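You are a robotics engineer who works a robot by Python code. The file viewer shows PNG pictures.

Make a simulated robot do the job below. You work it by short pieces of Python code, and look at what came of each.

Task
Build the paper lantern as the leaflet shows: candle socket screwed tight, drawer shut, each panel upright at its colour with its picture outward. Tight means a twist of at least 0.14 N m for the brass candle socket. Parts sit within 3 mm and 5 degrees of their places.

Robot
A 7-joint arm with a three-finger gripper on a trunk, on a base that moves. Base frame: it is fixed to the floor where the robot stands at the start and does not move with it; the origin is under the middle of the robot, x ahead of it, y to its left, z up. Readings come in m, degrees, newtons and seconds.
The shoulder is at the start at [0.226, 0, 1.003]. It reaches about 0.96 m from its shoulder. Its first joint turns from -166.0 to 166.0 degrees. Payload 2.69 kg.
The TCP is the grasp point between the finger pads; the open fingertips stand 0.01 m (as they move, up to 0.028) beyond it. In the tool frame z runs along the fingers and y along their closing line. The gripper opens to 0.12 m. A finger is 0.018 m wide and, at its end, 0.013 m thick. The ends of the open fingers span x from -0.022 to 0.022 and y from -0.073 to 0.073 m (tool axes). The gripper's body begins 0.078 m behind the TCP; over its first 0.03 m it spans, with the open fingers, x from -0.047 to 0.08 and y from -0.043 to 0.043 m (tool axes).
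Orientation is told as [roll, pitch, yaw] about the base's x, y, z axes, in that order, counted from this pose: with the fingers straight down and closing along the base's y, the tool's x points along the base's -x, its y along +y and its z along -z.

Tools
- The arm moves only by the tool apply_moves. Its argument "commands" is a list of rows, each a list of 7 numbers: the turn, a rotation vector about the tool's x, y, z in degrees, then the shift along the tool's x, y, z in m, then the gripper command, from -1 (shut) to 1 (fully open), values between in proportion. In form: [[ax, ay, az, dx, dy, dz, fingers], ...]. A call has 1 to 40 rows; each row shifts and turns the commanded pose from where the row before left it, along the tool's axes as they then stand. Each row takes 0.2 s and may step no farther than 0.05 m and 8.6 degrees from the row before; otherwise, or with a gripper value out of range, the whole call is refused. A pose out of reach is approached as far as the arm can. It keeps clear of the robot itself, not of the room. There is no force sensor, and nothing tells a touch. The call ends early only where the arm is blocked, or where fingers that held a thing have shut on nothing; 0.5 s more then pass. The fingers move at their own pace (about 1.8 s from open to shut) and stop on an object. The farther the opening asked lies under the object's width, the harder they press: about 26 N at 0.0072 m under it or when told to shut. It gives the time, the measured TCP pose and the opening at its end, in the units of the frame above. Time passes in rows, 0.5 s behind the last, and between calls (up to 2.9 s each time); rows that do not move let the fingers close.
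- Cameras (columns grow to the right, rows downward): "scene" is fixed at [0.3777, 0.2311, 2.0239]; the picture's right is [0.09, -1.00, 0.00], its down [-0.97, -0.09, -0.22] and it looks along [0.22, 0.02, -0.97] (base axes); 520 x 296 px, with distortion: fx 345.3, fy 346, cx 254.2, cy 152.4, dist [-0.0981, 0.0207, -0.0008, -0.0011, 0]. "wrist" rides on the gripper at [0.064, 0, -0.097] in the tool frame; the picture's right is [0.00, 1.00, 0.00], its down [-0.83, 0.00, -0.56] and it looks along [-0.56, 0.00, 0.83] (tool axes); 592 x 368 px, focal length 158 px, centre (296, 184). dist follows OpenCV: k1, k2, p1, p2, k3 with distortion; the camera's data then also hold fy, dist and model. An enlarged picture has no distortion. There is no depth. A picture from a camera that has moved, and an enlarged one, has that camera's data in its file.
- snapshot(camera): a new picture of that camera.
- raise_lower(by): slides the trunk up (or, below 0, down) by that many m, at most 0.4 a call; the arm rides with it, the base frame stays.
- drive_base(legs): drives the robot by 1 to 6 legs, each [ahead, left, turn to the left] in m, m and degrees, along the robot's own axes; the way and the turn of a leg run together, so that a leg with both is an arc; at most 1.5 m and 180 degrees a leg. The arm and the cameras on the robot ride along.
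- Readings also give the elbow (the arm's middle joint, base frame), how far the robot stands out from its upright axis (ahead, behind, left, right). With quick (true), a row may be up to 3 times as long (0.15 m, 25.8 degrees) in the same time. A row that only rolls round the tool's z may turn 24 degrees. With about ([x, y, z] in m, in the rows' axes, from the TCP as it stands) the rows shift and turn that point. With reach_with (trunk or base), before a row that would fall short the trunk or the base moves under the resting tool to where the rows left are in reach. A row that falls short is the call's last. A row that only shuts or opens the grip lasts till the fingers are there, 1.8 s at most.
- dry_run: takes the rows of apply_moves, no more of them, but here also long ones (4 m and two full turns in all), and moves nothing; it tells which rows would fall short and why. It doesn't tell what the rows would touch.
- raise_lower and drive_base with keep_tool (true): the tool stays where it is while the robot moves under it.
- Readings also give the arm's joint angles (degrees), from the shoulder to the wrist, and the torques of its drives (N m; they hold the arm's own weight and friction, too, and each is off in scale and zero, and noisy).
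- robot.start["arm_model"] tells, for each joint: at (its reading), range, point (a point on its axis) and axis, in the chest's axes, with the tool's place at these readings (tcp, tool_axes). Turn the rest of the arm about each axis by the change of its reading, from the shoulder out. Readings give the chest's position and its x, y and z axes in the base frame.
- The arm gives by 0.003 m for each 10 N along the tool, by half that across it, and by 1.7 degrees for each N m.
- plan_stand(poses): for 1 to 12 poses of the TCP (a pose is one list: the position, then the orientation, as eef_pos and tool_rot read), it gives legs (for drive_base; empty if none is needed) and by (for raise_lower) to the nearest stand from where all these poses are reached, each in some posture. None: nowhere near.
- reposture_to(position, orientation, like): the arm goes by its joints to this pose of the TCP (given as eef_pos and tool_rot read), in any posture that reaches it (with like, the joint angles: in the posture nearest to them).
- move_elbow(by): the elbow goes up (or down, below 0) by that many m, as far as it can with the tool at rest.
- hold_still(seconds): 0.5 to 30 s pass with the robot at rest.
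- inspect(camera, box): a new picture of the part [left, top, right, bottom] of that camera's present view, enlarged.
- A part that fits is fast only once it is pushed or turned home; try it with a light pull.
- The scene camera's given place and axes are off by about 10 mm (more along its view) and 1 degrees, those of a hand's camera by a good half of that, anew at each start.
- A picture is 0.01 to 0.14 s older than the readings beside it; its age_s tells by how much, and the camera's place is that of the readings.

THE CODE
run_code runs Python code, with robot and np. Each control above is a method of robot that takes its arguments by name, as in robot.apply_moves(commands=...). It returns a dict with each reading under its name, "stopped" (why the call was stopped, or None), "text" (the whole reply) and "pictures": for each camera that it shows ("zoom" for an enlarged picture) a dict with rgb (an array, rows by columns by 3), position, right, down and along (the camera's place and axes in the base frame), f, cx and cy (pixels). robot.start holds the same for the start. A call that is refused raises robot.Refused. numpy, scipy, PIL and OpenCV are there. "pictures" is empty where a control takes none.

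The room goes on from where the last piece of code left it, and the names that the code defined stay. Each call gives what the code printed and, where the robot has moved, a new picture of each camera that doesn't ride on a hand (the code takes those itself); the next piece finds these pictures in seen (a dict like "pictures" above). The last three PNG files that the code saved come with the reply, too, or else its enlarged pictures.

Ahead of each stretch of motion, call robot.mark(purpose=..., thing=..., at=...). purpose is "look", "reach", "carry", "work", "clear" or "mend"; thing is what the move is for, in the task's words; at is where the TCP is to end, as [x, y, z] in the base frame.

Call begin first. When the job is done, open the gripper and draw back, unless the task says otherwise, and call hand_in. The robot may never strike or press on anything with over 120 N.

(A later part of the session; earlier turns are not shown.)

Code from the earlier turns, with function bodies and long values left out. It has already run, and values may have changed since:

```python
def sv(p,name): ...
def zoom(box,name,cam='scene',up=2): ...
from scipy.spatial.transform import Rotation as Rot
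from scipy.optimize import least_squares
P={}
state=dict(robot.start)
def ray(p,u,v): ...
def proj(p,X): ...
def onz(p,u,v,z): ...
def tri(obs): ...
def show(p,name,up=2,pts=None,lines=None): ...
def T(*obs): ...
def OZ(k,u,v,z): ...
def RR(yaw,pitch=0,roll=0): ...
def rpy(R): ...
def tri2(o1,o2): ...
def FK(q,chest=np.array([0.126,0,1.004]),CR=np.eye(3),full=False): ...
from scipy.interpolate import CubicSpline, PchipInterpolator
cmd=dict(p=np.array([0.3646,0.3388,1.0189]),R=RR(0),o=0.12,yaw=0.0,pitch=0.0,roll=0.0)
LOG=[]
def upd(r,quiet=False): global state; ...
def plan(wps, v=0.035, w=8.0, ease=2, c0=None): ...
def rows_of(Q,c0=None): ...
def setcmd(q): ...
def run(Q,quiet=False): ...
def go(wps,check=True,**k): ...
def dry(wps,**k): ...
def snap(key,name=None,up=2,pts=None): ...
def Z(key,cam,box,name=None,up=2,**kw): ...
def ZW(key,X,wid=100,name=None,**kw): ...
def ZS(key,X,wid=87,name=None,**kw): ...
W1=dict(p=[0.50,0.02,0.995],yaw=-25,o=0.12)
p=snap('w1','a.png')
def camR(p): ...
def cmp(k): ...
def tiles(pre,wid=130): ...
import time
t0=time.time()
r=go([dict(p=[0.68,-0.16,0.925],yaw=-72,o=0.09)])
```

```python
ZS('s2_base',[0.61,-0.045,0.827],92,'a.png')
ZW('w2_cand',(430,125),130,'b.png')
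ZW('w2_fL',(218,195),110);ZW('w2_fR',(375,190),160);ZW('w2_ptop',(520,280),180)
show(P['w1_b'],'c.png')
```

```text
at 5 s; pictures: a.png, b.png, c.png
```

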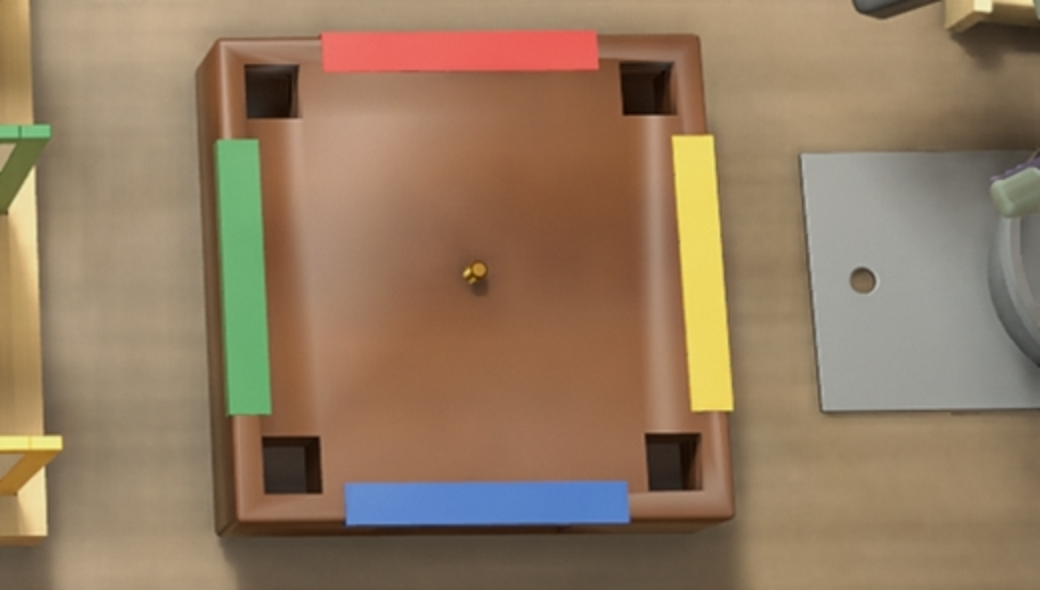

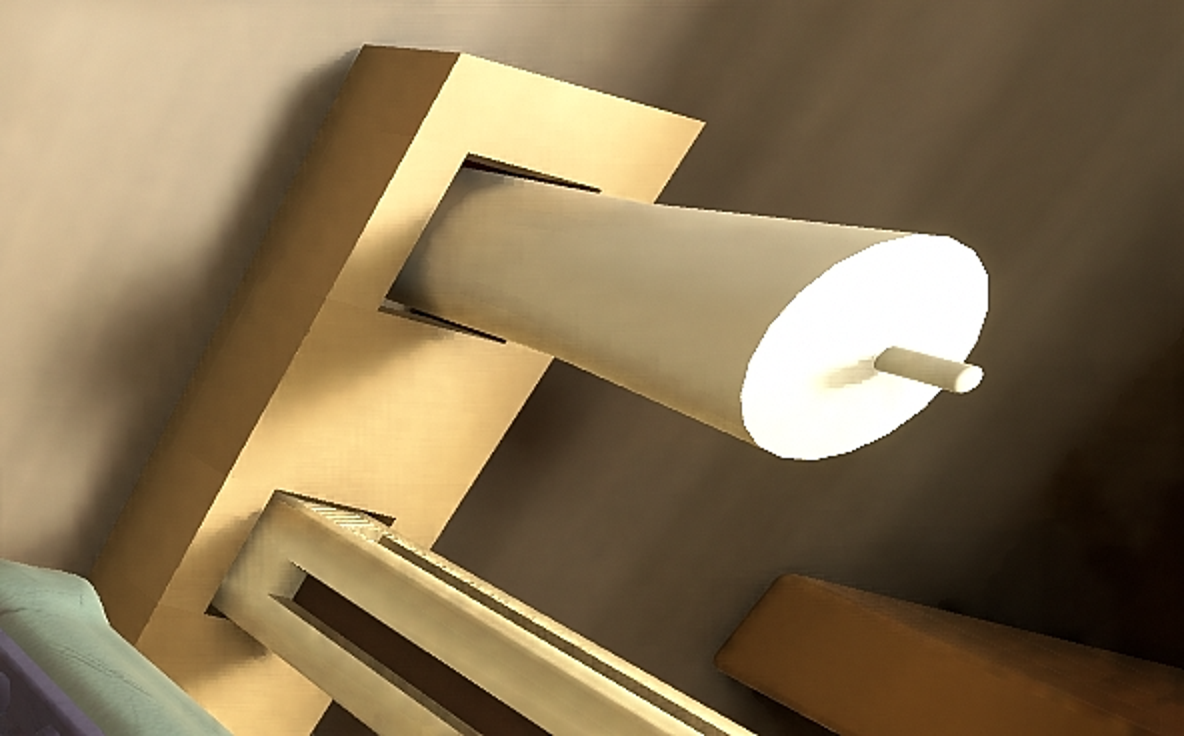

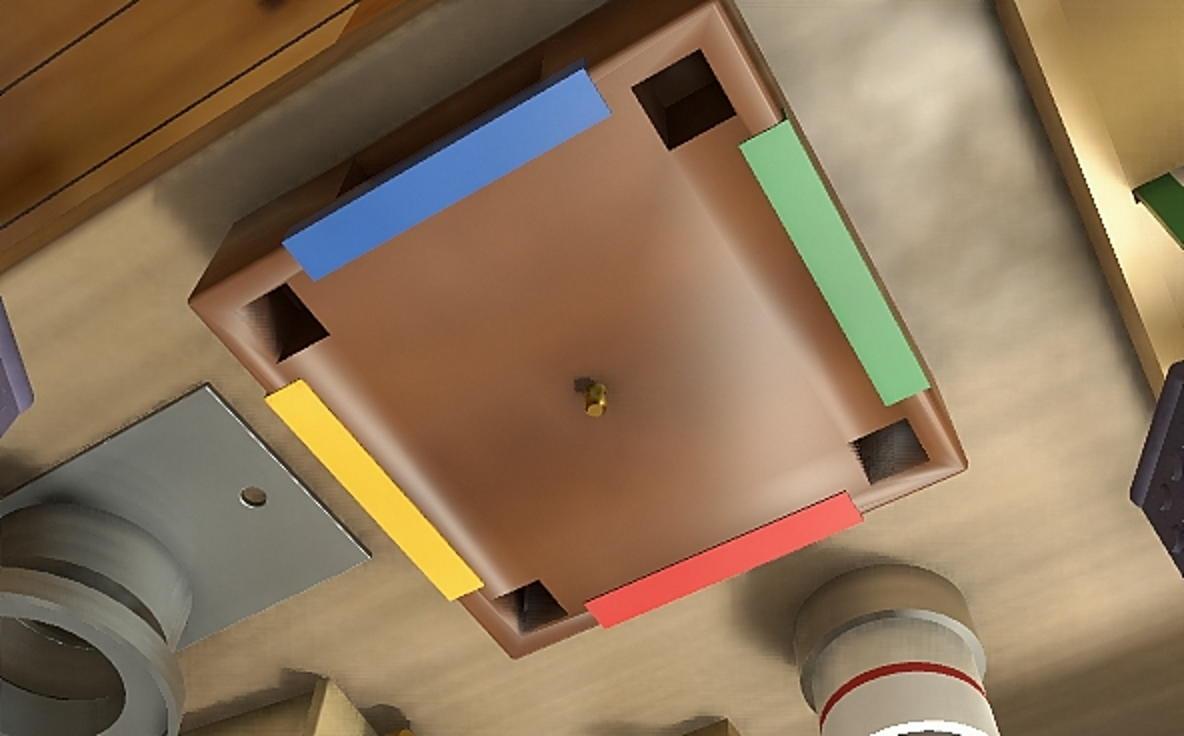

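```python
OBS=[]
def add(k,**kw):
    for n,(u,v) in kw.items(): OBS.append((k,n,u/2,v/2))
add('s2_base',Rop=(322,32),Rom=(597,30),Rip=(324,71),Rim=(599,69),Gop=(216,140),Gip=(258,139),Gom=(229,414),Gim=(271,414),Yip=(672,136),Yop=(713,135),Yim=(692,411),Yom=(734,410),Bip=(345,483),Bim=(627,481),Bop=(347,524),Bom=(630,522),
 Hpppp=(244,65),Hpppm=(299,65),Hppmp=(246,118),Hppmm=(302,118),Hpmpp=(619,62),Hpmpm=(674,62),Hpmmp=(623,115),Hmppp=(262,437),Hmppm=(319,436),Hmpmp=(265,493),Hmpmm=(322,493),Hmmpp=(645,434),Hmmpm=(701,433),Hmmmp=(649,490),stud=(479,269),plF=(800,154),plN=(821,410),plH=(863,280))
add('w1_b',Bom=(283,243),Bop=(584,68),Bip=(611,111),Bim=(315,281),Gom=(786,121),Gim=(739,145),Gop=(929,387),Gip=(887,405),Rip=(846,492),Rop=(864,519),Rim=(585,603),Rom=(604,628),Yom=(265,398),Yim=(301,379),Yip=(484,586),Yop=(452,601),
 Hmpmp=(700,49),Hmpmm=(632,88),Hmppm=(668,150),Hmppp=(736,114),Hmmmp=(286,283),Hmmpp=(329,335),Hmmpm=(277,363),Hppmp=(906,419),Hpppp=(930,459),Hppmm=(849,444),Hpppm=(873,483),Hpmmp=(539,580),Hpmpp=(568,613),Hpmpm=(523,633),stud=(596,409),plN=(207,383),plF=(371,557),plH=(254,496))
add('w2_b',Yim=(402,157),Yom=(407,221),Yip=(740,251),Yop=(731,305),Rim=(843,171),Rom=(888,184),Hmmmp=(286,46),Hmmpp=(368,69),Hmmpm=(376,165),Hmmmm=(301,146),Hpmmp=(777,189),Hpmpp=(843,208),Hpmpm=(826,286),Hpmmm=(763,270),plN=(496,375),plF=(720,427),plH=(606,446))
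add('w0_base',Bom=(261,343),Bop=(689,308),Bip=(726,359),Bim=(306,392),Yom=(226,486),Yim=(285,481),Hmmpp=(331,448),Hmmpm=(249,455),Hmmmp=(269,380),Hmpmm=(755,342),Hmpmp=(843,336),slBm=(497,226),slBp=(762,211),bFR=(326,225),bFL=(1008,168),tFR=(117,357))
add('w1_bf',slBm=(389,407),slBp=(692,238),bFL=(948,66),bFR=(198,508),tFR=(123,634))
add('s0_drw',dRF=(677,213),dRN=(674,397),dFF=(402,168),dBF=(419,169),dBN=(412,379),dFN=(394,377),dbN=(365,397))
add('w1_drw',dRN=(105,339),dRF=(235,463),dFN=(381,253),dBN=(364,260),dFF=(519,409),dBF=(502,415),dbN=(403,167),rFL=(989,294),rBL=(1051,368),rbFL=(982,226),rFR=(317,540),wick=(974,624),cand=(970,573))
add('w2_drw',dRN=(253,567),dRF=(494,631),dFN=(380,237),dBN=(370,263),dbN=(374,176))
add('w2_cand',rFL=(461,53),rBL=(706,123),rbFL=(364,45),wick=(970,378))
add('s0_posts',rFL=(71,404),rBL=(66,298),rbFL=(57,424),rFR=(765,397),cand=(181,288))
add('s0_sock',nut1=(409,456),nut2=(632,455),sock=(228,330));add('w0_sock',nut1=(605,274),nut2=(226,306),sock=(894,482))
add('s0_burn',tube=(477,286),cap=(520,573),pinL=(224,351),pinR=(758,287));add('w0_pan',tube=(833,480),cap=(800,297),pinL=(985,386),pinR=(671,428),redL=(527,706),redR=(313,713),bluL=(476,615),bluR=(231,627))
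add('s0_pan',redL=(320,106),redR=(711,102),bluL=(325,434),bluR=(722,430))
HE0=(np.array([0.0638,-0.0002,-0.0964]),Rot.from_euler('xyz',[-33.69,0.0,89.78],degrees=True).as_matrix())
def fused(li):
    L=LOG[li];fp,fR=FK(L['joint angles'],np.array(L['chest position']),np.array(L['chest axes']).T)
    ps=[np.array(L['eef_pos']),fp];Rs=[RR(*L['tool_rot'][::-1]),fR]
    for k,p in P.items():
        if p['cam']=='wrist' and p['li']==li:
            R=camR(p)@HE0[1].T;Rs.append(R);ps.append(p['position']-R@HE0[0]);break
    return np.mean(ps,0),Rot.from_matrix(np.array(Rs)).mean().as_matrix()
sg={'p':1,'m':-1}
def islan(n): return (len(n)==3 and n[0] in 'RGBY' and n[1] in 'oi') or (n[0]=='H' and len(n)==5) or n=='stud'
def lanloc(n,m):
    a,b,c,zs,h,s,zst=m[4:11]
    if n=='stud': return np.array([0,0,zst])
    if n[0]=='H': return np.array([sg[n[1]]*h+sg[n[3]]*s,sg[n[2]]*h+sg[n[4]]*s,0])
    r=a if n[1]=='o' else b;t=sg[n[2]]*c
    return np.array({'R':[r,t,zs],'B':[-r,t,zs],'G':[t,r,zs],'Y':[t,-r,zs]}[n[0]])
def Rz(a): c,s=np.cos(a),np.sin(a);return np.array([[c,-s,0],[s,c,0],[0,0,1]])
def rv(x): return Rot.from_rotvec(x).as_matrix()
SOL={}
STAND={}  # log index -> stand id
def BA(verbose=True):
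    from scipy.sparse import lil_matrix
    views=sorted({P[k]['li'] for k,*_ in OBS if P[k]['cam']=='wrist'})
    cnt={}
    for k,n,u,v in OBS: cnt.setdefault(n,set()).add(P[k]['li'] if P[k]['cam']=='wrist' else -1)
    free=[n for n in cnt if not islan(n) and len(cnt[n])>1]
    obs=[o for o in OBS if islan(o[1]) or o[1] in free]
    F={li:fused(li) for li in views};S0=P['s2_base'];SR=camR(S0)
    X0=[tri([(P[k],u,v) for k,m,u,v in obs if m==n])[0] for n in free]
    m0=np.array([0.61,-0.033,0.827,np.radians(5.8),0.0785,0.065,0.045,0.0008,0.06,0.009,0.008])
    x0=np.r_[np.zeros(12),m0,np.zeros(6*len(views)),np.ravel(X0)];o1=23;o2=23+6*len(views)
    def unpack(x):
        he=(HE0[0]+x[:3],rv(x[3:6])@HE0[1]);cams={-1:(S0['position']+x[6:9],rv(x[9:12])@SR)};tc={}
        for i,li in enumerate(views):
            d=x[o1+6*i:o1+6*i+6];p=F[li][0]+d[:3];R=rv(d[3:])@F[li][1];tc[li]=(p,R);cams[li]=(p+R@he[0],R@he[1])
        m=x[12:23];pts={n:x[o2+3*i:o2+3*i+3] for i,n in enumerate(free)}
        RL=Rz(m[3])
        for n in cnt:
            if islan(n): pts[n]=m[:3]+RL@lanloc(n,m)
        return he,cams,tc,m,pts
    ci=[P[k]['li'] if P[k]['cam']=='wrist' else -1 for k,*_ in obs];K=np.array([[P[k]['f'],u-P[k]['cx'],v-P[k]['cy']] for k,n,u,v in obs])
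    def res(x):
        he,cams,tc,m,pts=unpack(x)
        d=np.einsum('nij,ni->nj',np.array([cams[c][1] for c in ci]),np.array([pts[o[1]] for o in obs])-np.array([cams[c][0] for c in ci]))
        r=(K[:,:1]*d[:,:2]/d[:,2:]-K[:,1:]).ravel()/0.5
        return np.r_[r,x[:3]/0.004,x[3:6]/np.radians(0.5),x[6:9]/0.012,x[9:12]/np.radians(1),(x[o1:o2].reshape(-1,6)/np.r_[[0.0005]*3,[np.radians(0.06)]*3]).ravel()]
    s=least_squares(res,x0,x_scale=1e-3,loss='soft_l1',f_scale=2.5,max_nfev=30)
    he,cams,tc,m,pts=unpack(s.x);sd=np.sqrt(np.diag(np.linalg.pinv(s.jac.T@s.jac)))
    SOL.update(he=he,cams=cams,tc=tc,m=m,pts=pts)
    r=s.fun[:2*len(obs)].reshape(-1,2)*0.5
    print('rms px',np.sqrt((r**2).mean()),'bad',[(o[0],o[1],np.round(e,1)) for o,e in zip(obs,r) if np.linalg.norm(e)>1.5])
    print('he mm',s.x[:3]*1e3,'+-',sd[:3]*1e3,'deg',np.degrees(s.x[3:6]),'+-',np.degrees(sd[3:6]));print('scene',s.x[6:9]*1e3,np.degrees(s.x[9:12]))
    print('lantern',m[:3],'+-',sd[12:15]*1e3,np.degrees(m[3]),m[4:]*1e3)
    if verbose:
        for i,li in enumerate(views): print('view',li,s.x[o1+6*i:o1+6*i+3]*1e3,np.degrees(s.x[o1+6*i+3:o1+6*i+6]))
        for n in free: print(n,pts[n],'L',Rz(m[3]).T@(pts[n]-m[:3]))
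BA()
show(P['w0_fL'],'a.png');show(P['w0_fR'],'b.png');show(P['w2_fL'],'c.png')
```

```text
rms px 0.35812068364218214 bad []
he mm [-0.1976  2.1622 -0.0669] +- [1.3939 1.4549 3.8073] deg [-0.0839 -0.1899  0.198 ] +- [0.0587 0.0768 0.1738]
scene [ 2.0185 -5.2492 -0.532 ] [ 0.218   0.2592 -0.324 ]
lantern [ 0.6078 -0.0325  0.8283] +- [1.4202 1.3868 3.9422] 5.520282297597143 [78.9482 66.3045 44.1656  0.9059 60.1352  8.8989  8.8178]
view 0 [-0.0702  0.1086 -0.0766] [ 0.0275  0.0066 -0.0365]
view 1 [ 0.0499 -0.1357 -0.4573] [-0.0173  0.0061  0.0012]
view 2 [0.0168 0.0357 0.5545] [-0.0096  0.0058  0.0318]
plF [ 0.6662 -0.1487  0.7844] L [ 0.0469 -0.1213 -0.0439]
plN [ 0.5811 -0.1573  0.7835] L [-0.0386 -0.1217 -0.0448]
plH [ 0.6253 -0.1696  0.785 ] L [ 0.0042 -0.1382 -0.0433]
slBm [ 0.5335 -0.0715  0.7899] L [-0.0777 -0.0317 -0.0384]
slBp [ 0.5281 -0.0103  0.7927] L [-0.0772  0.0298 -0.0356]
bFR [ 0.5375 -0.1159  0.7839] L [-0.078  -0.0763 -0.0444]
bFL [0.5232 0.0374 0.7835] L [-0.0775  0.0778 -0.0448]
tFR [ 0.538  -0.1166  0.8277] L [-0.0776 -0.077  -0.0006]
dRF [ 0.7766 -0.288   0.8066] L [ 0.1434 -0.2705 -0.0217]
dRN [ 0.7161 -0.2865  0.8064] L [ 0.0834 -0.2632 -0.0219]
dFF [ 0.7827 -0.198   0.8116] L [ 0.1582 -0.1816 -0.0167]
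dBF [ 0.7828 -0.2034  0.8119] L [ 0.1577 -0.1869 -0.0164]
dBN [ 0.7131 -0.2018  0.8117] L [ 0.0885 -0.1787 -0.0166]
dFN [ 0.713  -0.1964  0.8115] L [ 0.089  -0.1732 -0.0168]
dbN [ 0.7135 -0.1968  0.7833] L [ 0.0894 -0.1737 -0.045 ]
rFL [ 0.7995 -0.0676  0.8051] L [ 0.1874 -0.0534 -0.0232]
rBL [ 0.8356 -0.0642  0.8053] L [ 0.2236 -0.0535 -0.023 ]
rbFL [ 0.7996 -0.0678  0.7833] L [ 0.1875 -0.0536 -0.045 ]
rFR [ 0.8215 -0.2913  0.8046] L [ 0.1878 -0.2782 -0.0237]
wick [ 0.8186 -0.0855  0.8778] L [ 0.2046 -0.073   0.0495]
cand [ 0.8195 -0.0858  0.865 ] L [ 0.2056 -0.0734  0.0367]
nut1 [0.4727 0.7894 0.7934] L [-0.0554  0.8311 -0.0349]
nut2 [0.4793 0.7191 0.7941] L [-0.0556  0.7605 -0.0342]
sock [0.5046 0.8414 0.8184] L [-0.0187  0.8798 -0.0099]
tube [0.6663 0.3892 0.9028] L [0.0987 0.4141 0.0745]
cap [0.5933 0.3735 0.8595] L [0.0246 0.4056 0.0312]
pinL [0.6501 0.4657 0.8651] L [0.09   0.4919 0.0368]
pinR [0.6825 0.3129 0.8661] L [0.1075 0.3366 0.0378]
redL [0.788  0.2415 0.9473] L [0.2057 0.2554 0.119 ]
redR [0.7989 0.1332 0.9464] L [0.2062 0.1466 0.1181]
bluL [0.694  0.2322 0.9467] L [0.1112 0.2552 0.1184]
bluR [0.7044 0.1242 0.9471] L [0.1112 0.1467 0.1188]
at 5 s; pictures: a.png, b.png, c.png
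```

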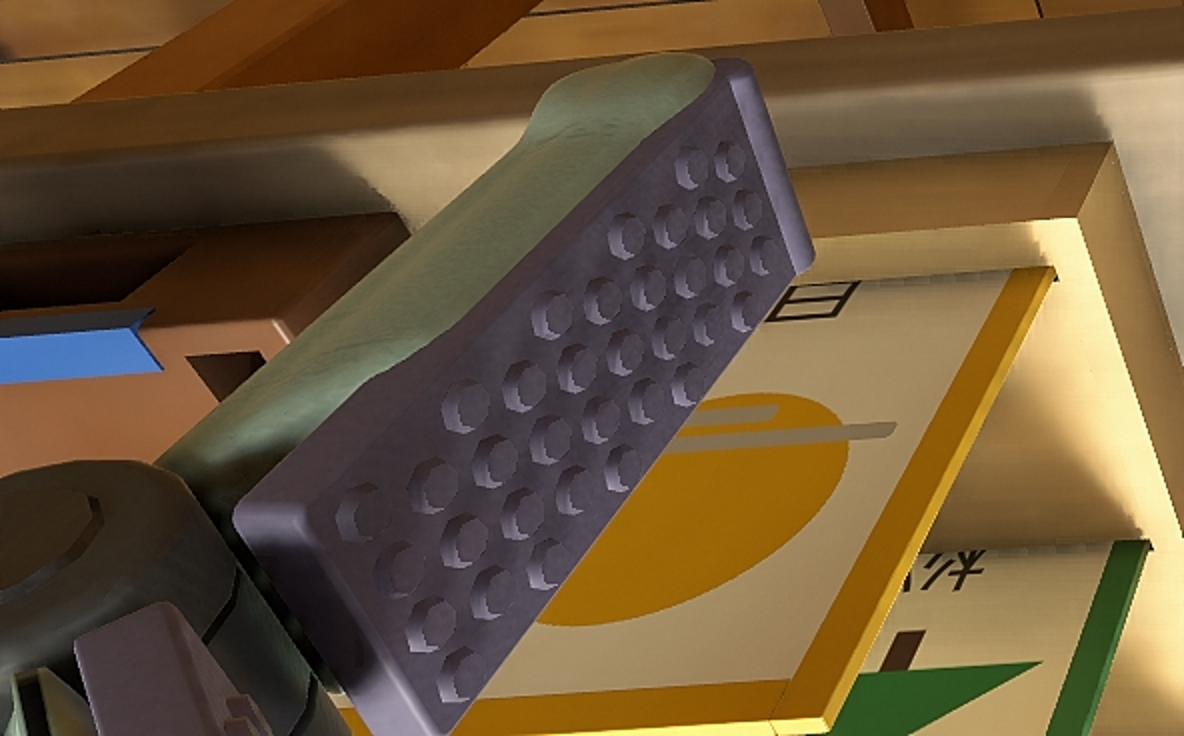

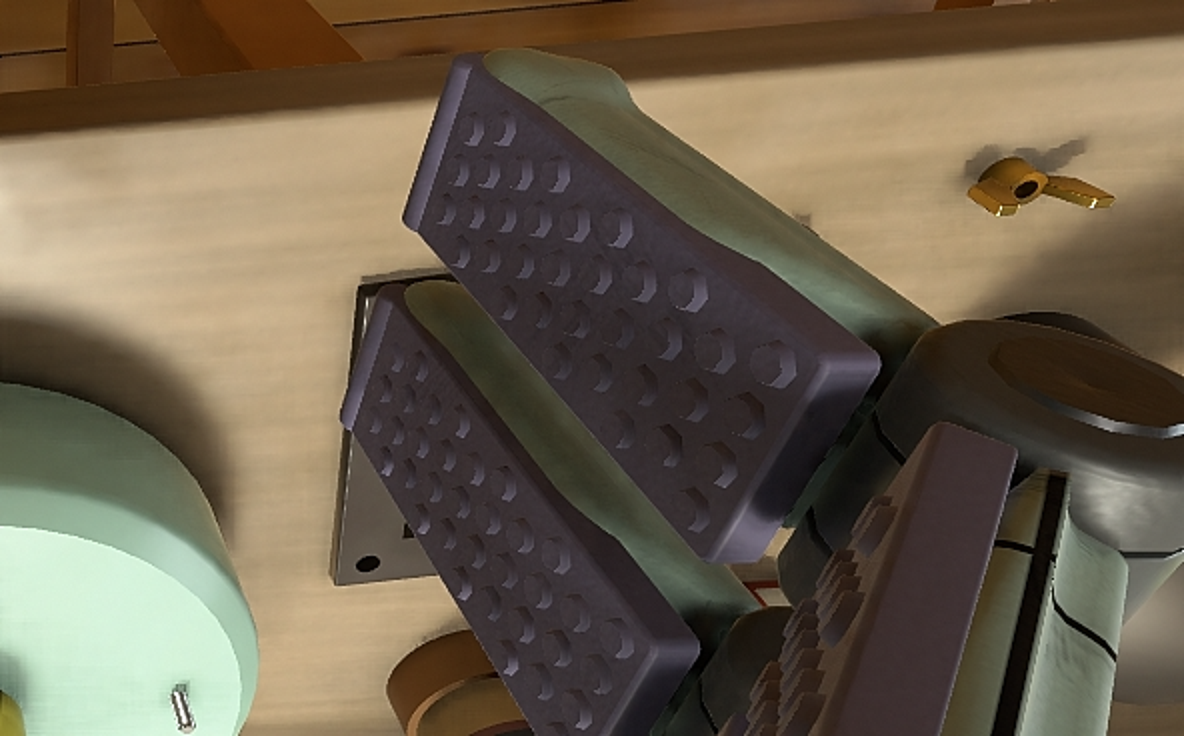

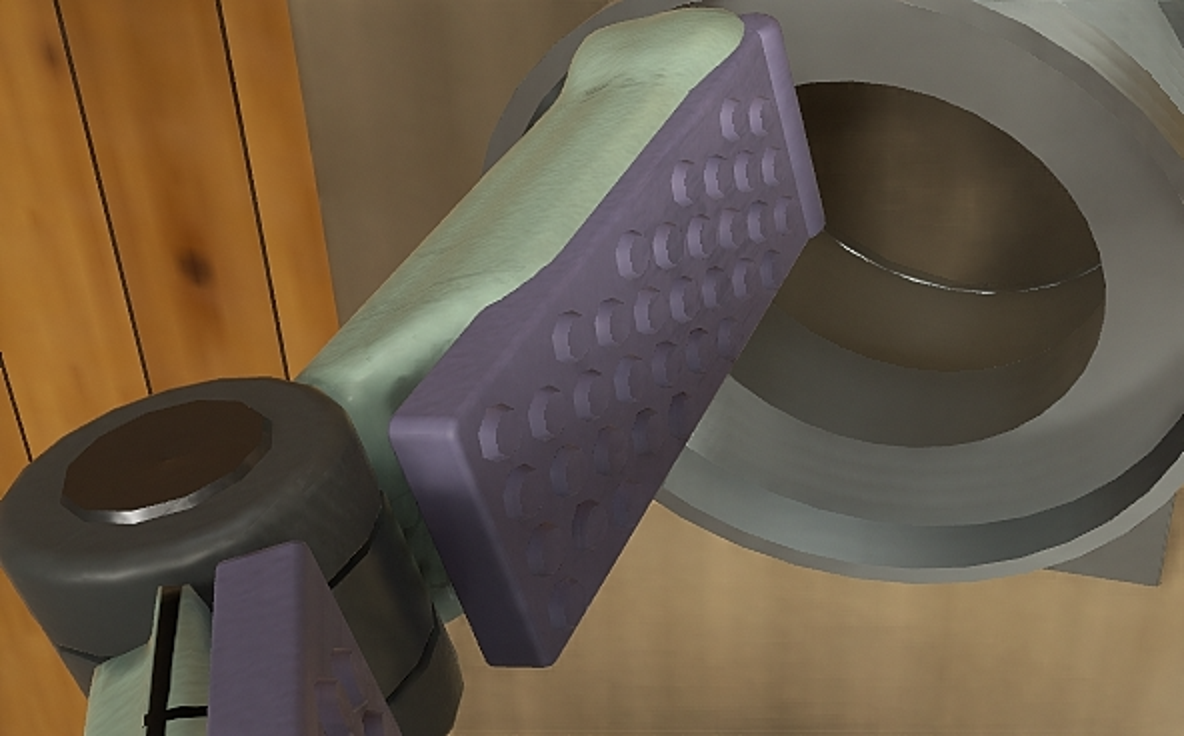

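```python
def tray(k,u,v):
    p=P[k];d=np.array([(u/2-p['cx'])/p['f'],(v/2-p['cy'])/p['f'],1]);d=SOL['he'][1]@d;return SOL['he'][0],d/np.linalg.norm(d)
def ton(k,u,v,ax,val):
    o,d=tray(k,u,v);return o+d*(val-o[ax])/d[ax]
for n,(k,u,v,y) in dict(Ltip=('w0_fL',733,160,-1),Lbase=('w0_fL',366,511,-1),Lbase4=('w0_fL',463,675,-1),Ltip4=('w0_fL',746,310,-1),Rtip=('w0_fR',468,129,1),Rbase=('w0_fR',770,361,1),Rbase4=('w0_fR',692,508,1),R2tip=('w0_fR',394,361,1),R2base=('w0_fR',612,635,1),Ledge1=('w0_fL',752,68,-1),Ledge2=('w0_fL',815,258,-1),Redge1=('w0_fR',455,58,1),Redge2=('w0_fR',402,215,1),R2e1=('w0_fR',378,290,1),R2e2=('w0_fR',340,418,1)).items():
    print(n,ton(k,u,v,1,y*0.0601)*1000)
for n,(k,u,v,y) in dict(Ltip=('w2_fL',763,115,-1),Lbase=('w2_fL',502,430,-1),Ledge1=('w2_fL',778,22,-1),Ledge2=('w2_fL',825,222,-1)).items():
    print(n,ton(k,u,v,1,y*0.0457)*1000)
```

```text
Ltip [  3.2738 -60.1     -0.0169]
Lbase [  6.5979 -60.1    -38.9545]
Lbase4 [ -5.8376 -60.1    -39.0511]
Ltip4 [ -6.8499 -60.1     -4.7098]
Rtip [16.755  60.1    -1.1283]
Rbase [ 19.8782  60.1    -39.5674]
Rbase4 [  7.7546  60.1    -39.9311]
R2tip [-9.0286 60.1    -1.9134]
R2base [ -5.7199  60.1    -39.4009]
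Ledge1 [  7.5788 -60.1      5.9979]
Ledge2 [ -9.6786 -60.1      5.8249]
Redge1 [21.2288 60.1     4.4864]
Redge2 [ 4.1985 60.1     4.9622]
R2e1 [-4.9296 60.1     4.9791]
R2e2 [-21.9928  60.1      4.428 ]
Ltip [  3.6026 -45.7     10.2083]
Lbase [  7.0537 -45.7    -28.8423]
Ledge1 [  7.8687 -45.7     16.4672]
Ledge2 [ -9.5556 -45.7     16.4335]
at 5 s; pictures: none, as the robot has not moved
```

```python
import inspect as _i
def cor(k):
    # picture with calibrated camera pose
    p=dict(P[k]);li=p['li'] if p['cam']=='wrist' else -1
    if li in SOL['cams']: o,R=SOL['cams'][li]
    else:
        t,Rt=fused(li);o=t+Rt@SOL['he'][0];R=Rt@SOL['he'][1]
    p.update(position=o,right=R[:,0],down=R[:,1],along=R[:,2]);return p
def L2W(x): m=SOL['m'];return m[:3]+Rz(m[3])@np.array(x,float)
def W2L(x): m=SOL['m'];return Rz(m[3]).T@(np.array(x)-m[:3])
def onL(k,u,v,ax,val):
    o,d=ray(cor(k),u/2,v/2);o=W2L(o);d=Rz(SOL['m'][3]).T@d;return o+d*(val-o[ax])/d[ax]
for c in [(497,226),(762,211),(387,299),(680,275),(326,225),(1008,168),(117,357)]: print(onL('w0_base',*c,0,-0.0777)*1000)
for c in [(389,407),(692,238),(948,66),(198,508)]: print(onL('w1_bf',*c,0,-0.0777)*1000)
r=go([dict(p=[0.742,-0.222,0.868],yaw=-90,pitch=-0.3,roll=0.25,o=0.078),dict(p=[0.7468,-0.2265,0.845],yaw=-91.3,o=0.076),dict(p=[0.7468,-0.2265,0.8135])],v=0.025)
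snap('w3','a.png');cmp('w3')
ZW('w3_drw',(296,170),230,'b.png')
```

```text
[-77.7    -31.57   -38.2961]
[-77.7     30.1469 -35.3312]
[-77.7    -32.1373 -13.1122]
[-77.7     30.2498 -13.1072]
[-77.7    -76.8959 -44.8115]
[-77.7     77.977  -44.6054]
[-77.7    -76.1558  -0.0371]
[-77.7    -31.7982 -38.5791]
[-77.7     30.4561 -32.976 ]
[-77.7     77.8297 -43.9157]
[-77.7    -77.1947 -45.984 ]
t 7.6 stopped None pos [0.7475, -0.2282, 0.8124] rot [0.3, -0.1, -91.0] open 0.0758
  err mm [ 0.7 -1.7 -1.1] cmd rpy [  0.25  -0.3  -91.3 ]
  q [67.4, 98.0, -91.7, 87.4, -82.1, 88.5, -69.2] tau [1.89, 18.62, 10.94, -0.49, -0.15, -0.1, -0.18] elbow [0.3911, -0.3168, 1.0511] chest [0.127, -0.0002, 1.0026]
w3 read [ 0.7475 -0.2282  0.8124] [  0.3  -0.1 -91. ] cam in tool [ 0.0647  0.0007 -0.0968] [-33.5981  -0.0028  89.796 ]
w3 fk [ 0.7481 -0.2273  0.8129] [  0.2329  -0.0986 -91.0061] cam in tool [ 0.0639 -0.     -0.0963] [-33.5997   0.0643  89.7899]
w3 cmd [ 0.7468 -0.2265  0.8135] [  0.25  -0.3  -91.3 ] cam in tool [ 0.0627  0.001  -0.0959] [-33.397    0.0495  89.4971]
at 8 s; pictures: scene, a.png, b.png
```

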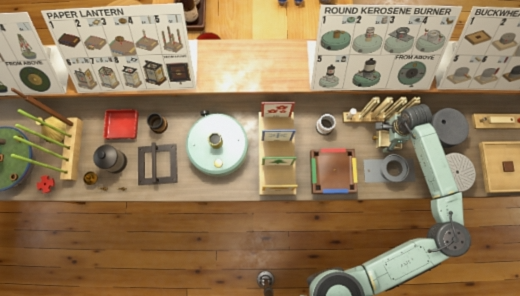

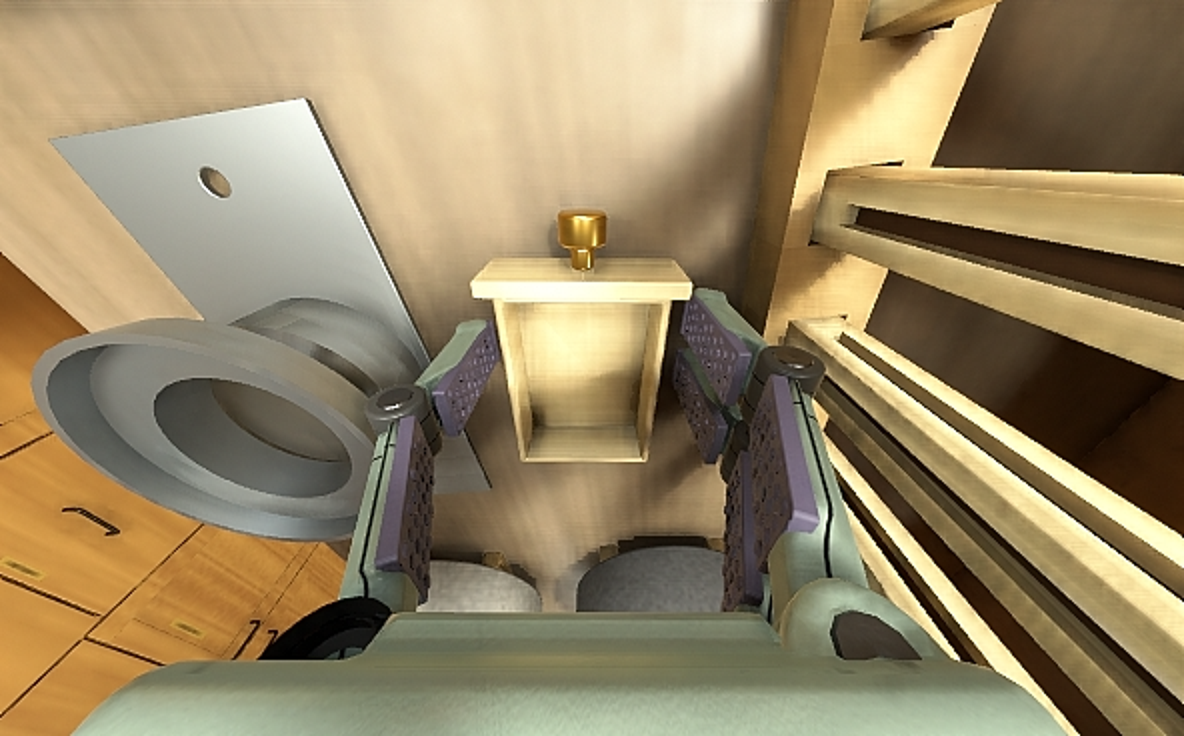

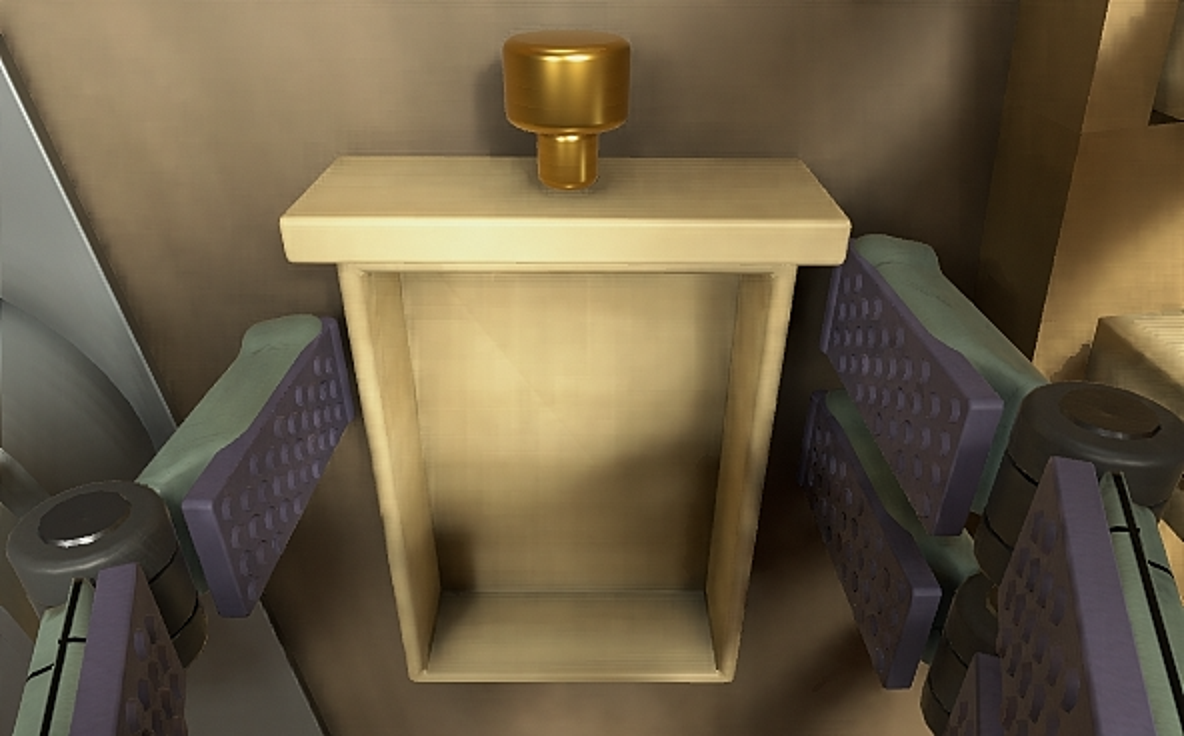

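```python
ZW('w3_pl',(90,80),160,'b.png');ZW('w3_rack',(430,90),270,'c.png')
add('w3_drw',dFN=(280,217),dFF=(851,219),dBN=(288,262),dBF=(845,265),dbN=(338,156),dRN=(411,681),dRF=(735,682))
def grip(o,extra=0):
    q=np.r_[cmd['p'],cmd['yaw'],cmd['pitch'],cmd['roll'],o]
    return run(np.array([q]*(1+extra)))
r=grip(0.051)
snap('w4');ZW('w4_drw',(296,170),230,'a.png')
```

```text
t 8.6 stopped None pos [0.7474, -0.2283, 0.8125] rot [0.3, 0.1, -91.5] open 0.0604
  err mm [ 0.6 -1.8 -1. ] cmd rpy [  0.25  -0.3  -91.3 ]
  q [67.5, 98.0, -91.7, 87.4, -82.0, 88.4, -68.7] tau [1.61, 18.48, 10.72, -0.76, -0.13, 0.01, -0.17] elbow [0.3911, -0.3168, 1.0511] chest [0.127, -0.0002, 1.0026]
at 9 s; pictures: scene, b.png, c.png, a.png
```

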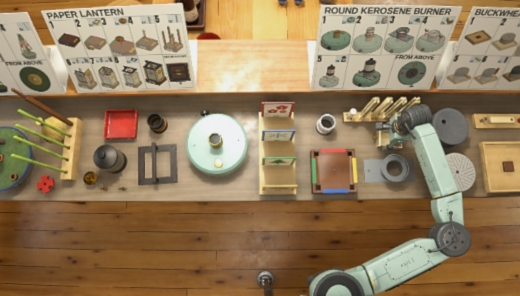

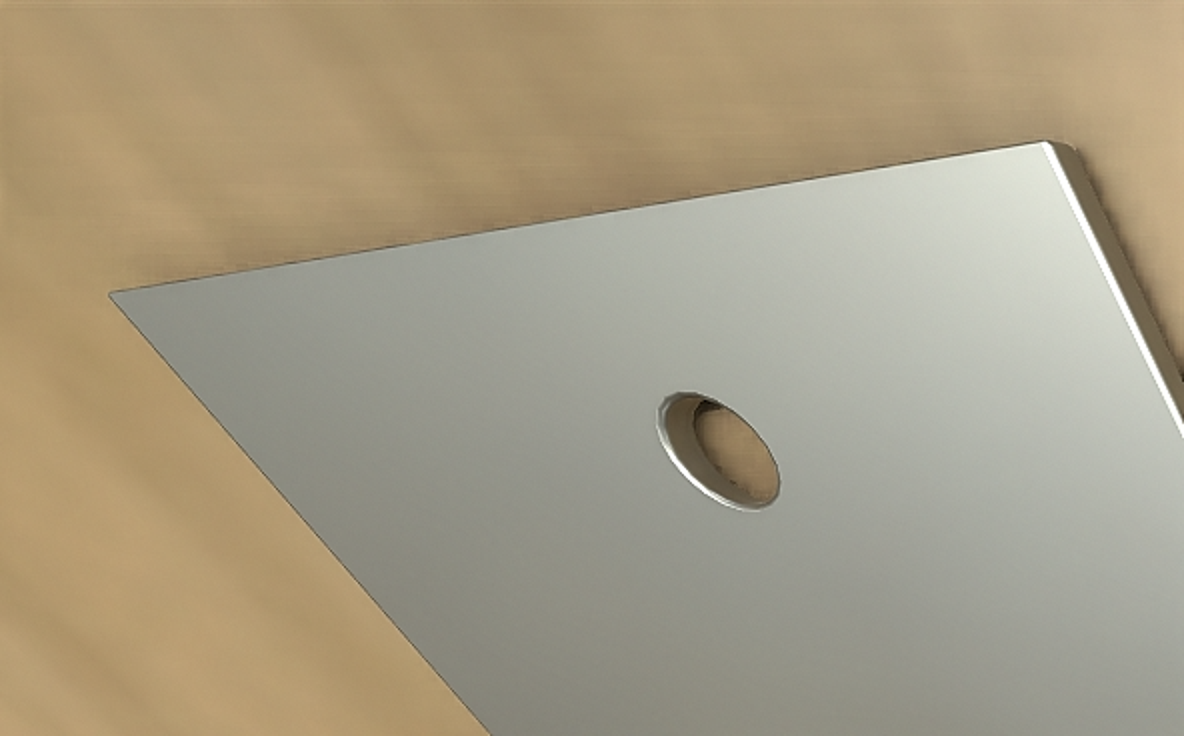

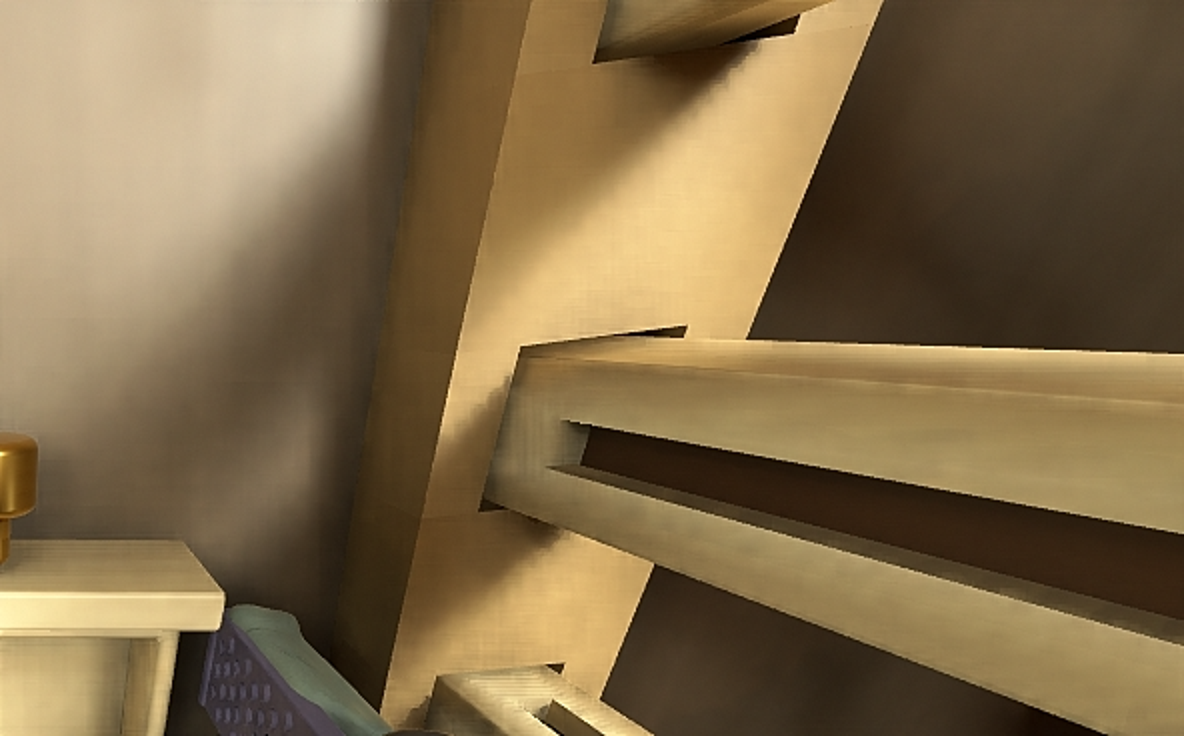

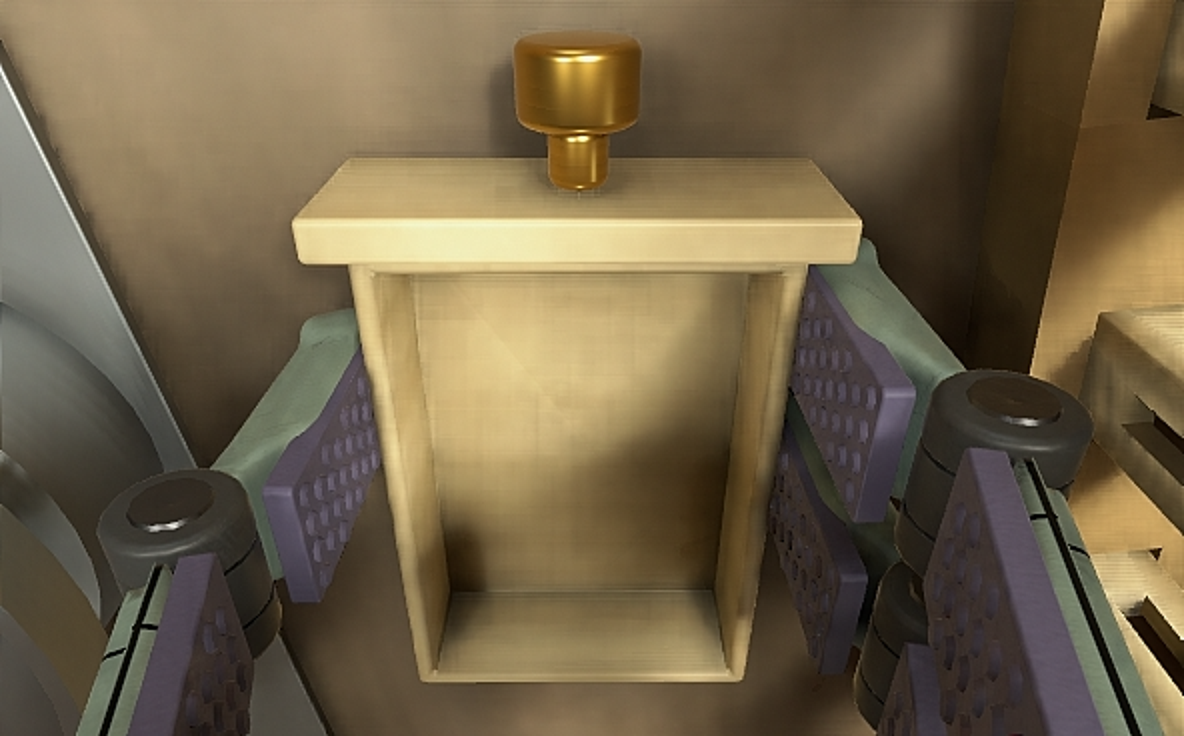

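```python
add('w3_pl',plN=(108,293),plF=(1049,140),plH=(718,451))
src=open('/dev/null').read()
HEP=np.array([0.0,0.00186,0.0]);HES=np.array([0.0008,0.0003,0.0003])
def BA(verbose=False):
    views=sorted({P[k]['li'] for k,*_ in OBS if P[k]['cam']=='wrist'})
    cnt={}
    for k,n,u,v in OBS: cnt.setdefault(n,set()).add(P[k]['li'] if P[k]['cam']=='wrist' else -1)
    free=[n for n in cnt if not islan(n) and len(cnt[n])>1]
    obs=[o for o in OBS if islan(o[1]) or o[1] in free]
    F={li:fused(li) for li in views};S0=P['s2_base'];SR=camR(S0)
    X0=[SOL['pts'][n] if n in SOL['pts'] else tri([(cor(k),u,v) for k,m,u,v in obs if m==n])[0] for n in free]
    x0=np.r_[np.zeros(12),SOL['m'],np.zeros(6*len(views)),np.ravel(X0)];o1=23;o2=23+6*len(views)
    def unpack(x):
        he=(HE0[0]+x[:3],rv(x[3:6])@HE0[1]);cams={-1:(S0['position']+x[6:9],rv(x[9:12])@SR)};tc={}
        D=x[o1:o2].reshape(-1,6);RD=rv(D[:,3:])
        for i,li in enumerate(views):
            p=F[li][0]+D[i,:3];R=RD[i]@F[li][1];tc[li]=(p,R);cams[li]=(p+R@he[0],R@he[1])
        m=x[12:23];pts={n:x[o2+3*i:o2+3*i+3] for i,n in enumerate(free)}
        RL=Rz(m[3])
        for n in cnt:
            if islan(n): pts[n]=m[:3]+RL@lanloc(n,m)
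        return he,cams,tc,m,pts
    ci=[P[k]['li'] if P[k]['cam']=='wrist' else -1 for k,*_ in obs];K=np.array([[P[k]['f'],u-P[k]['cx'],v-P[k]['cy']] for k,n,u,v in obs])
    def res(x):
        he,cams,tc,m,pts=unpack(x)
        d=np.einsum('nij,ni->nj',np.array([cams[c][1] for c in ci]),np.array([pts[o[1]] for o in obs])-np.array([cams[c][0] for c in ci]))
        r=(K[:,:1]*d[:,:2]/d[:,2:]-K[:,1:]).ravel()/0.6
        return np.r_[r,(x[:3]-HEP)/HES,x[3:6]/np.radians(0.5),x[6:9]/0.012,x[9:12]/np.radians(1),(x[o1:o2].reshape(-1,6)/np.r_[[0.0005]*3,[np.radians(0.06)]*3]).ravel()]
    s=least_squares(res,x0,x_scale=1e-3,loss='soft_l1',f_scale=2.5,max_nfev=15)
    he,cams,tc,m,pts=unpack(s.x);sd=np.sqrt(np.diag(np.linalg.pinv(s.jac.T@s.jac)))
    SOL.update(he=he,cams=cams,tc=tc,m=m,pts=pts)
    r=s.fun[:2*len(obs)].reshape(-1,2)*0.6
    print('rms px',np.sqrt((r**2).mean()),'bad',[(o[0],o[1],np.round(e,1)) for o,e in zip(obs,r) if np.linalg.norm(e)>1.8])
    print('he mm',s.x[:3]*1e3,'+-',sd[:3]*1e3,'deg',np.degrees(s.x[3:6]),'+-',np.degrees(sd[3:6]))
    print('lantern',m[:3],'+-',sd[12:15]*1e3,np.degrees(m[3]),m[4:]*1e3)
    for i,li in list(enumerate(views))[(0 if verbose else -2):]: print('view',li,s.x[o1+6*i:o1+6*i+3]*1e3,np.degrees(s.x[o1+6*i+3:o1+6*i+6]))
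    if verbose:
        for n in free: print(n,pts[n],'L',Rz(m[3]).T@(pts[n]-m[:3]))
OBS=[o for o in OBS if o[1]!='slBp']
BA(True)
t,R=SOL['tc'][P['w3']['li']]
for n in ('dRF','dRN','dFF','dBF','dBN','dFN','dbN'): print(n,R.T@(SOL['pts'][n]-t)*1000)
robot.mark(purpose='carry',thing='drawer',at=[0.505,-0.042,0.82])
r=go([dict(p=[0.735,-0.225,0.885],yaw=-87),dict(p=[0.52,-0.147,0.89],yaw=5.5,roll=0.1)])
snap('w5','a.png');ZW('w5_drw',(296,170),230,'b.png')
```

```text
rms px 0.3626449419438865 bad []
he mm [-0.0845  2.0945  0.031 ] +- [0.6755 0.3107 0.3003] deg [-0.0741 -0.1587  0.16  ] +- [0.0592 0.0753 0.1066]
lantern [ 0.6076 -0.0323  0.8284] +- [0.5139 0.6044 0.5305] 5.566618918424594 [78.9428 66.3028 44.1664  0.9061 60.1323  8.8986  8.8278]
view 0 [-0.1144  0.1207 -0.112 ] [ 0.0008  0.0146 -0.0413]
view 1 [-0.009  -0.0103 -0.1951] [-0.0304 -0.0125  0.0052]
view 2 [-0.0011  0.1253  0.8125] [-0.0201  0.0032  0.0304]
view 3 [ 0.5236 -0.2848 -0.4682] [ 0.0063 -0.0253 -0.0255]
plF [ 0.6661 -0.1485  0.7844] L [ 0.047  -0.1213 -0.044 ]
plN [ 0.5808 -0.1571  0.7845] L [-0.0387 -0.1216 -0.0439]
plH [ 0.6252 -0.1695  0.785 ] L [ 0.0042 -0.1383 -0.0434]
slBm [ 0.5333 -0.0714  0.79  ] L [-0.0777 -0.0317 -0.0384]
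bFR [ 0.5373 -0.1158  0.7841] L [-0.078  -0.0763 -0.0443]
bFL [0.5229 0.0376 0.7836] L [-0.0775  0.0777 -0.0448]
tFR [ 0.5379 -0.1165  0.8278] L [-0.0775 -0.0771 -0.0006]
dRF [ 0.7765 -0.2877  0.8068] L [ 0.1434 -0.2706 -0.0216]
dRN [ 0.7159 -0.2859  0.8069] L [ 0.0832 -0.2629 -0.0215]
dFF [ 0.7825 -0.1975  0.8118] L [ 0.1581 -0.1814 -0.0166]
dBF [ 0.7827 -0.2033  0.8119] L [ 0.1577 -0.1872 -0.0165]
dBN [ 0.7131 -0.2017  0.8116] L [ 0.0886 -0.1788 -0.0168]
dFN [ 0.7132 -0.1962  0.8111] L [ 0.0892 -0.1734 -0.0173]
dbN [ 0.7134 -0.1962  0.7836] L [ 0.0894 -0.1735 -0.0448]
rFL [ 0.7994 -0.0673  0.8052] L [ 0.1875 -0.0534 -0.0233]
rBL [ 0.8354 -0.0638  0.8054] L [ 0.2237 -0.0535 -0.0231]
rbFL [ 0.7994 -0.0675  0.7834] L [ 0.1875 -0.0536 -0.045 ]
rFR [ 0.8217 -0.2912  0.8045] L [ 0.188  -0.2784 -0.0239]
wick [ 0.8185 -0.0852  0.8778] L [ 0.2048 -0.0731  0.0493]
cand [ 0.8193 -0.0854  0.8651] L [ 0.2055 -0.0734  0.0367]
nut1 [0.4719 0.7887 0.7934] L [-0.0554  0.8303 -0.0351]
nut2 [0.4785 0.7185 0.7941] L [-0.0557  0.7597 -0.0344]
sock [0.5037 0.8407 0.8181] L [-0.0187  0.879  -0.0103]
tube [0.6654 0.3893 0.9027] L [0.0985 0.414  0.0742]
cap [0.5925 0.3735 0.8595] L [0.0244 0.4054 0.0311]
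pinL [0.6492 0.4657 0.8649] L [0.0898 0.4916 0.0365]
pinR [0.6818 0.313  0.8659] L [0.1074 0.3365 0.0375]
redL [0.7873 0.2419 0.9471] L [0.2055 0.2554 0.1187]
redR [0.7984 0.1337 0.9462] L [0.206  0.1467 0.1178]
bluL [0.6933 0.2325 0.9466] L [0.111  0.2552 0.1181]
bluR [0.7038 0.1246 0.947 ] L [0.111  0.1468 0.1186]
dRF [-59.3094  29.0522   5.6124]
dRN [-58.6624 -31.6177   5.2075]
dFF [30.9261 33.4596  0.5449]
dBF [25.184  33.7379  0.4787]
dBN [ 25.5119 -35.8524   0.4085]
dFN [ 30.9591 -35.8887   0.9079]
dbN [ 30.9765 -35.8734  28.3784]
t 12.3 stopped None pos [0.5202, -0.1461, 0.8881] rot [0.1, -0.5, 5.2] open 0.0604
  err mm [ 0.2  0.9 -1.9] cmd rpy [ 0.1 -0.3  5.5]
  q [93.8, 94.8, -69.9, 133.4, -72.6, 100.6, -143.2] tau [1.11, 12.22, 8.35, -2.24, -0.04, 0.08, -0.12] elbow [0.2331, -0.3606, 1.0448] chest [0.127, -0.0002, 1.0026]
at 12 s; pictures: scene, a.png, b.png
```

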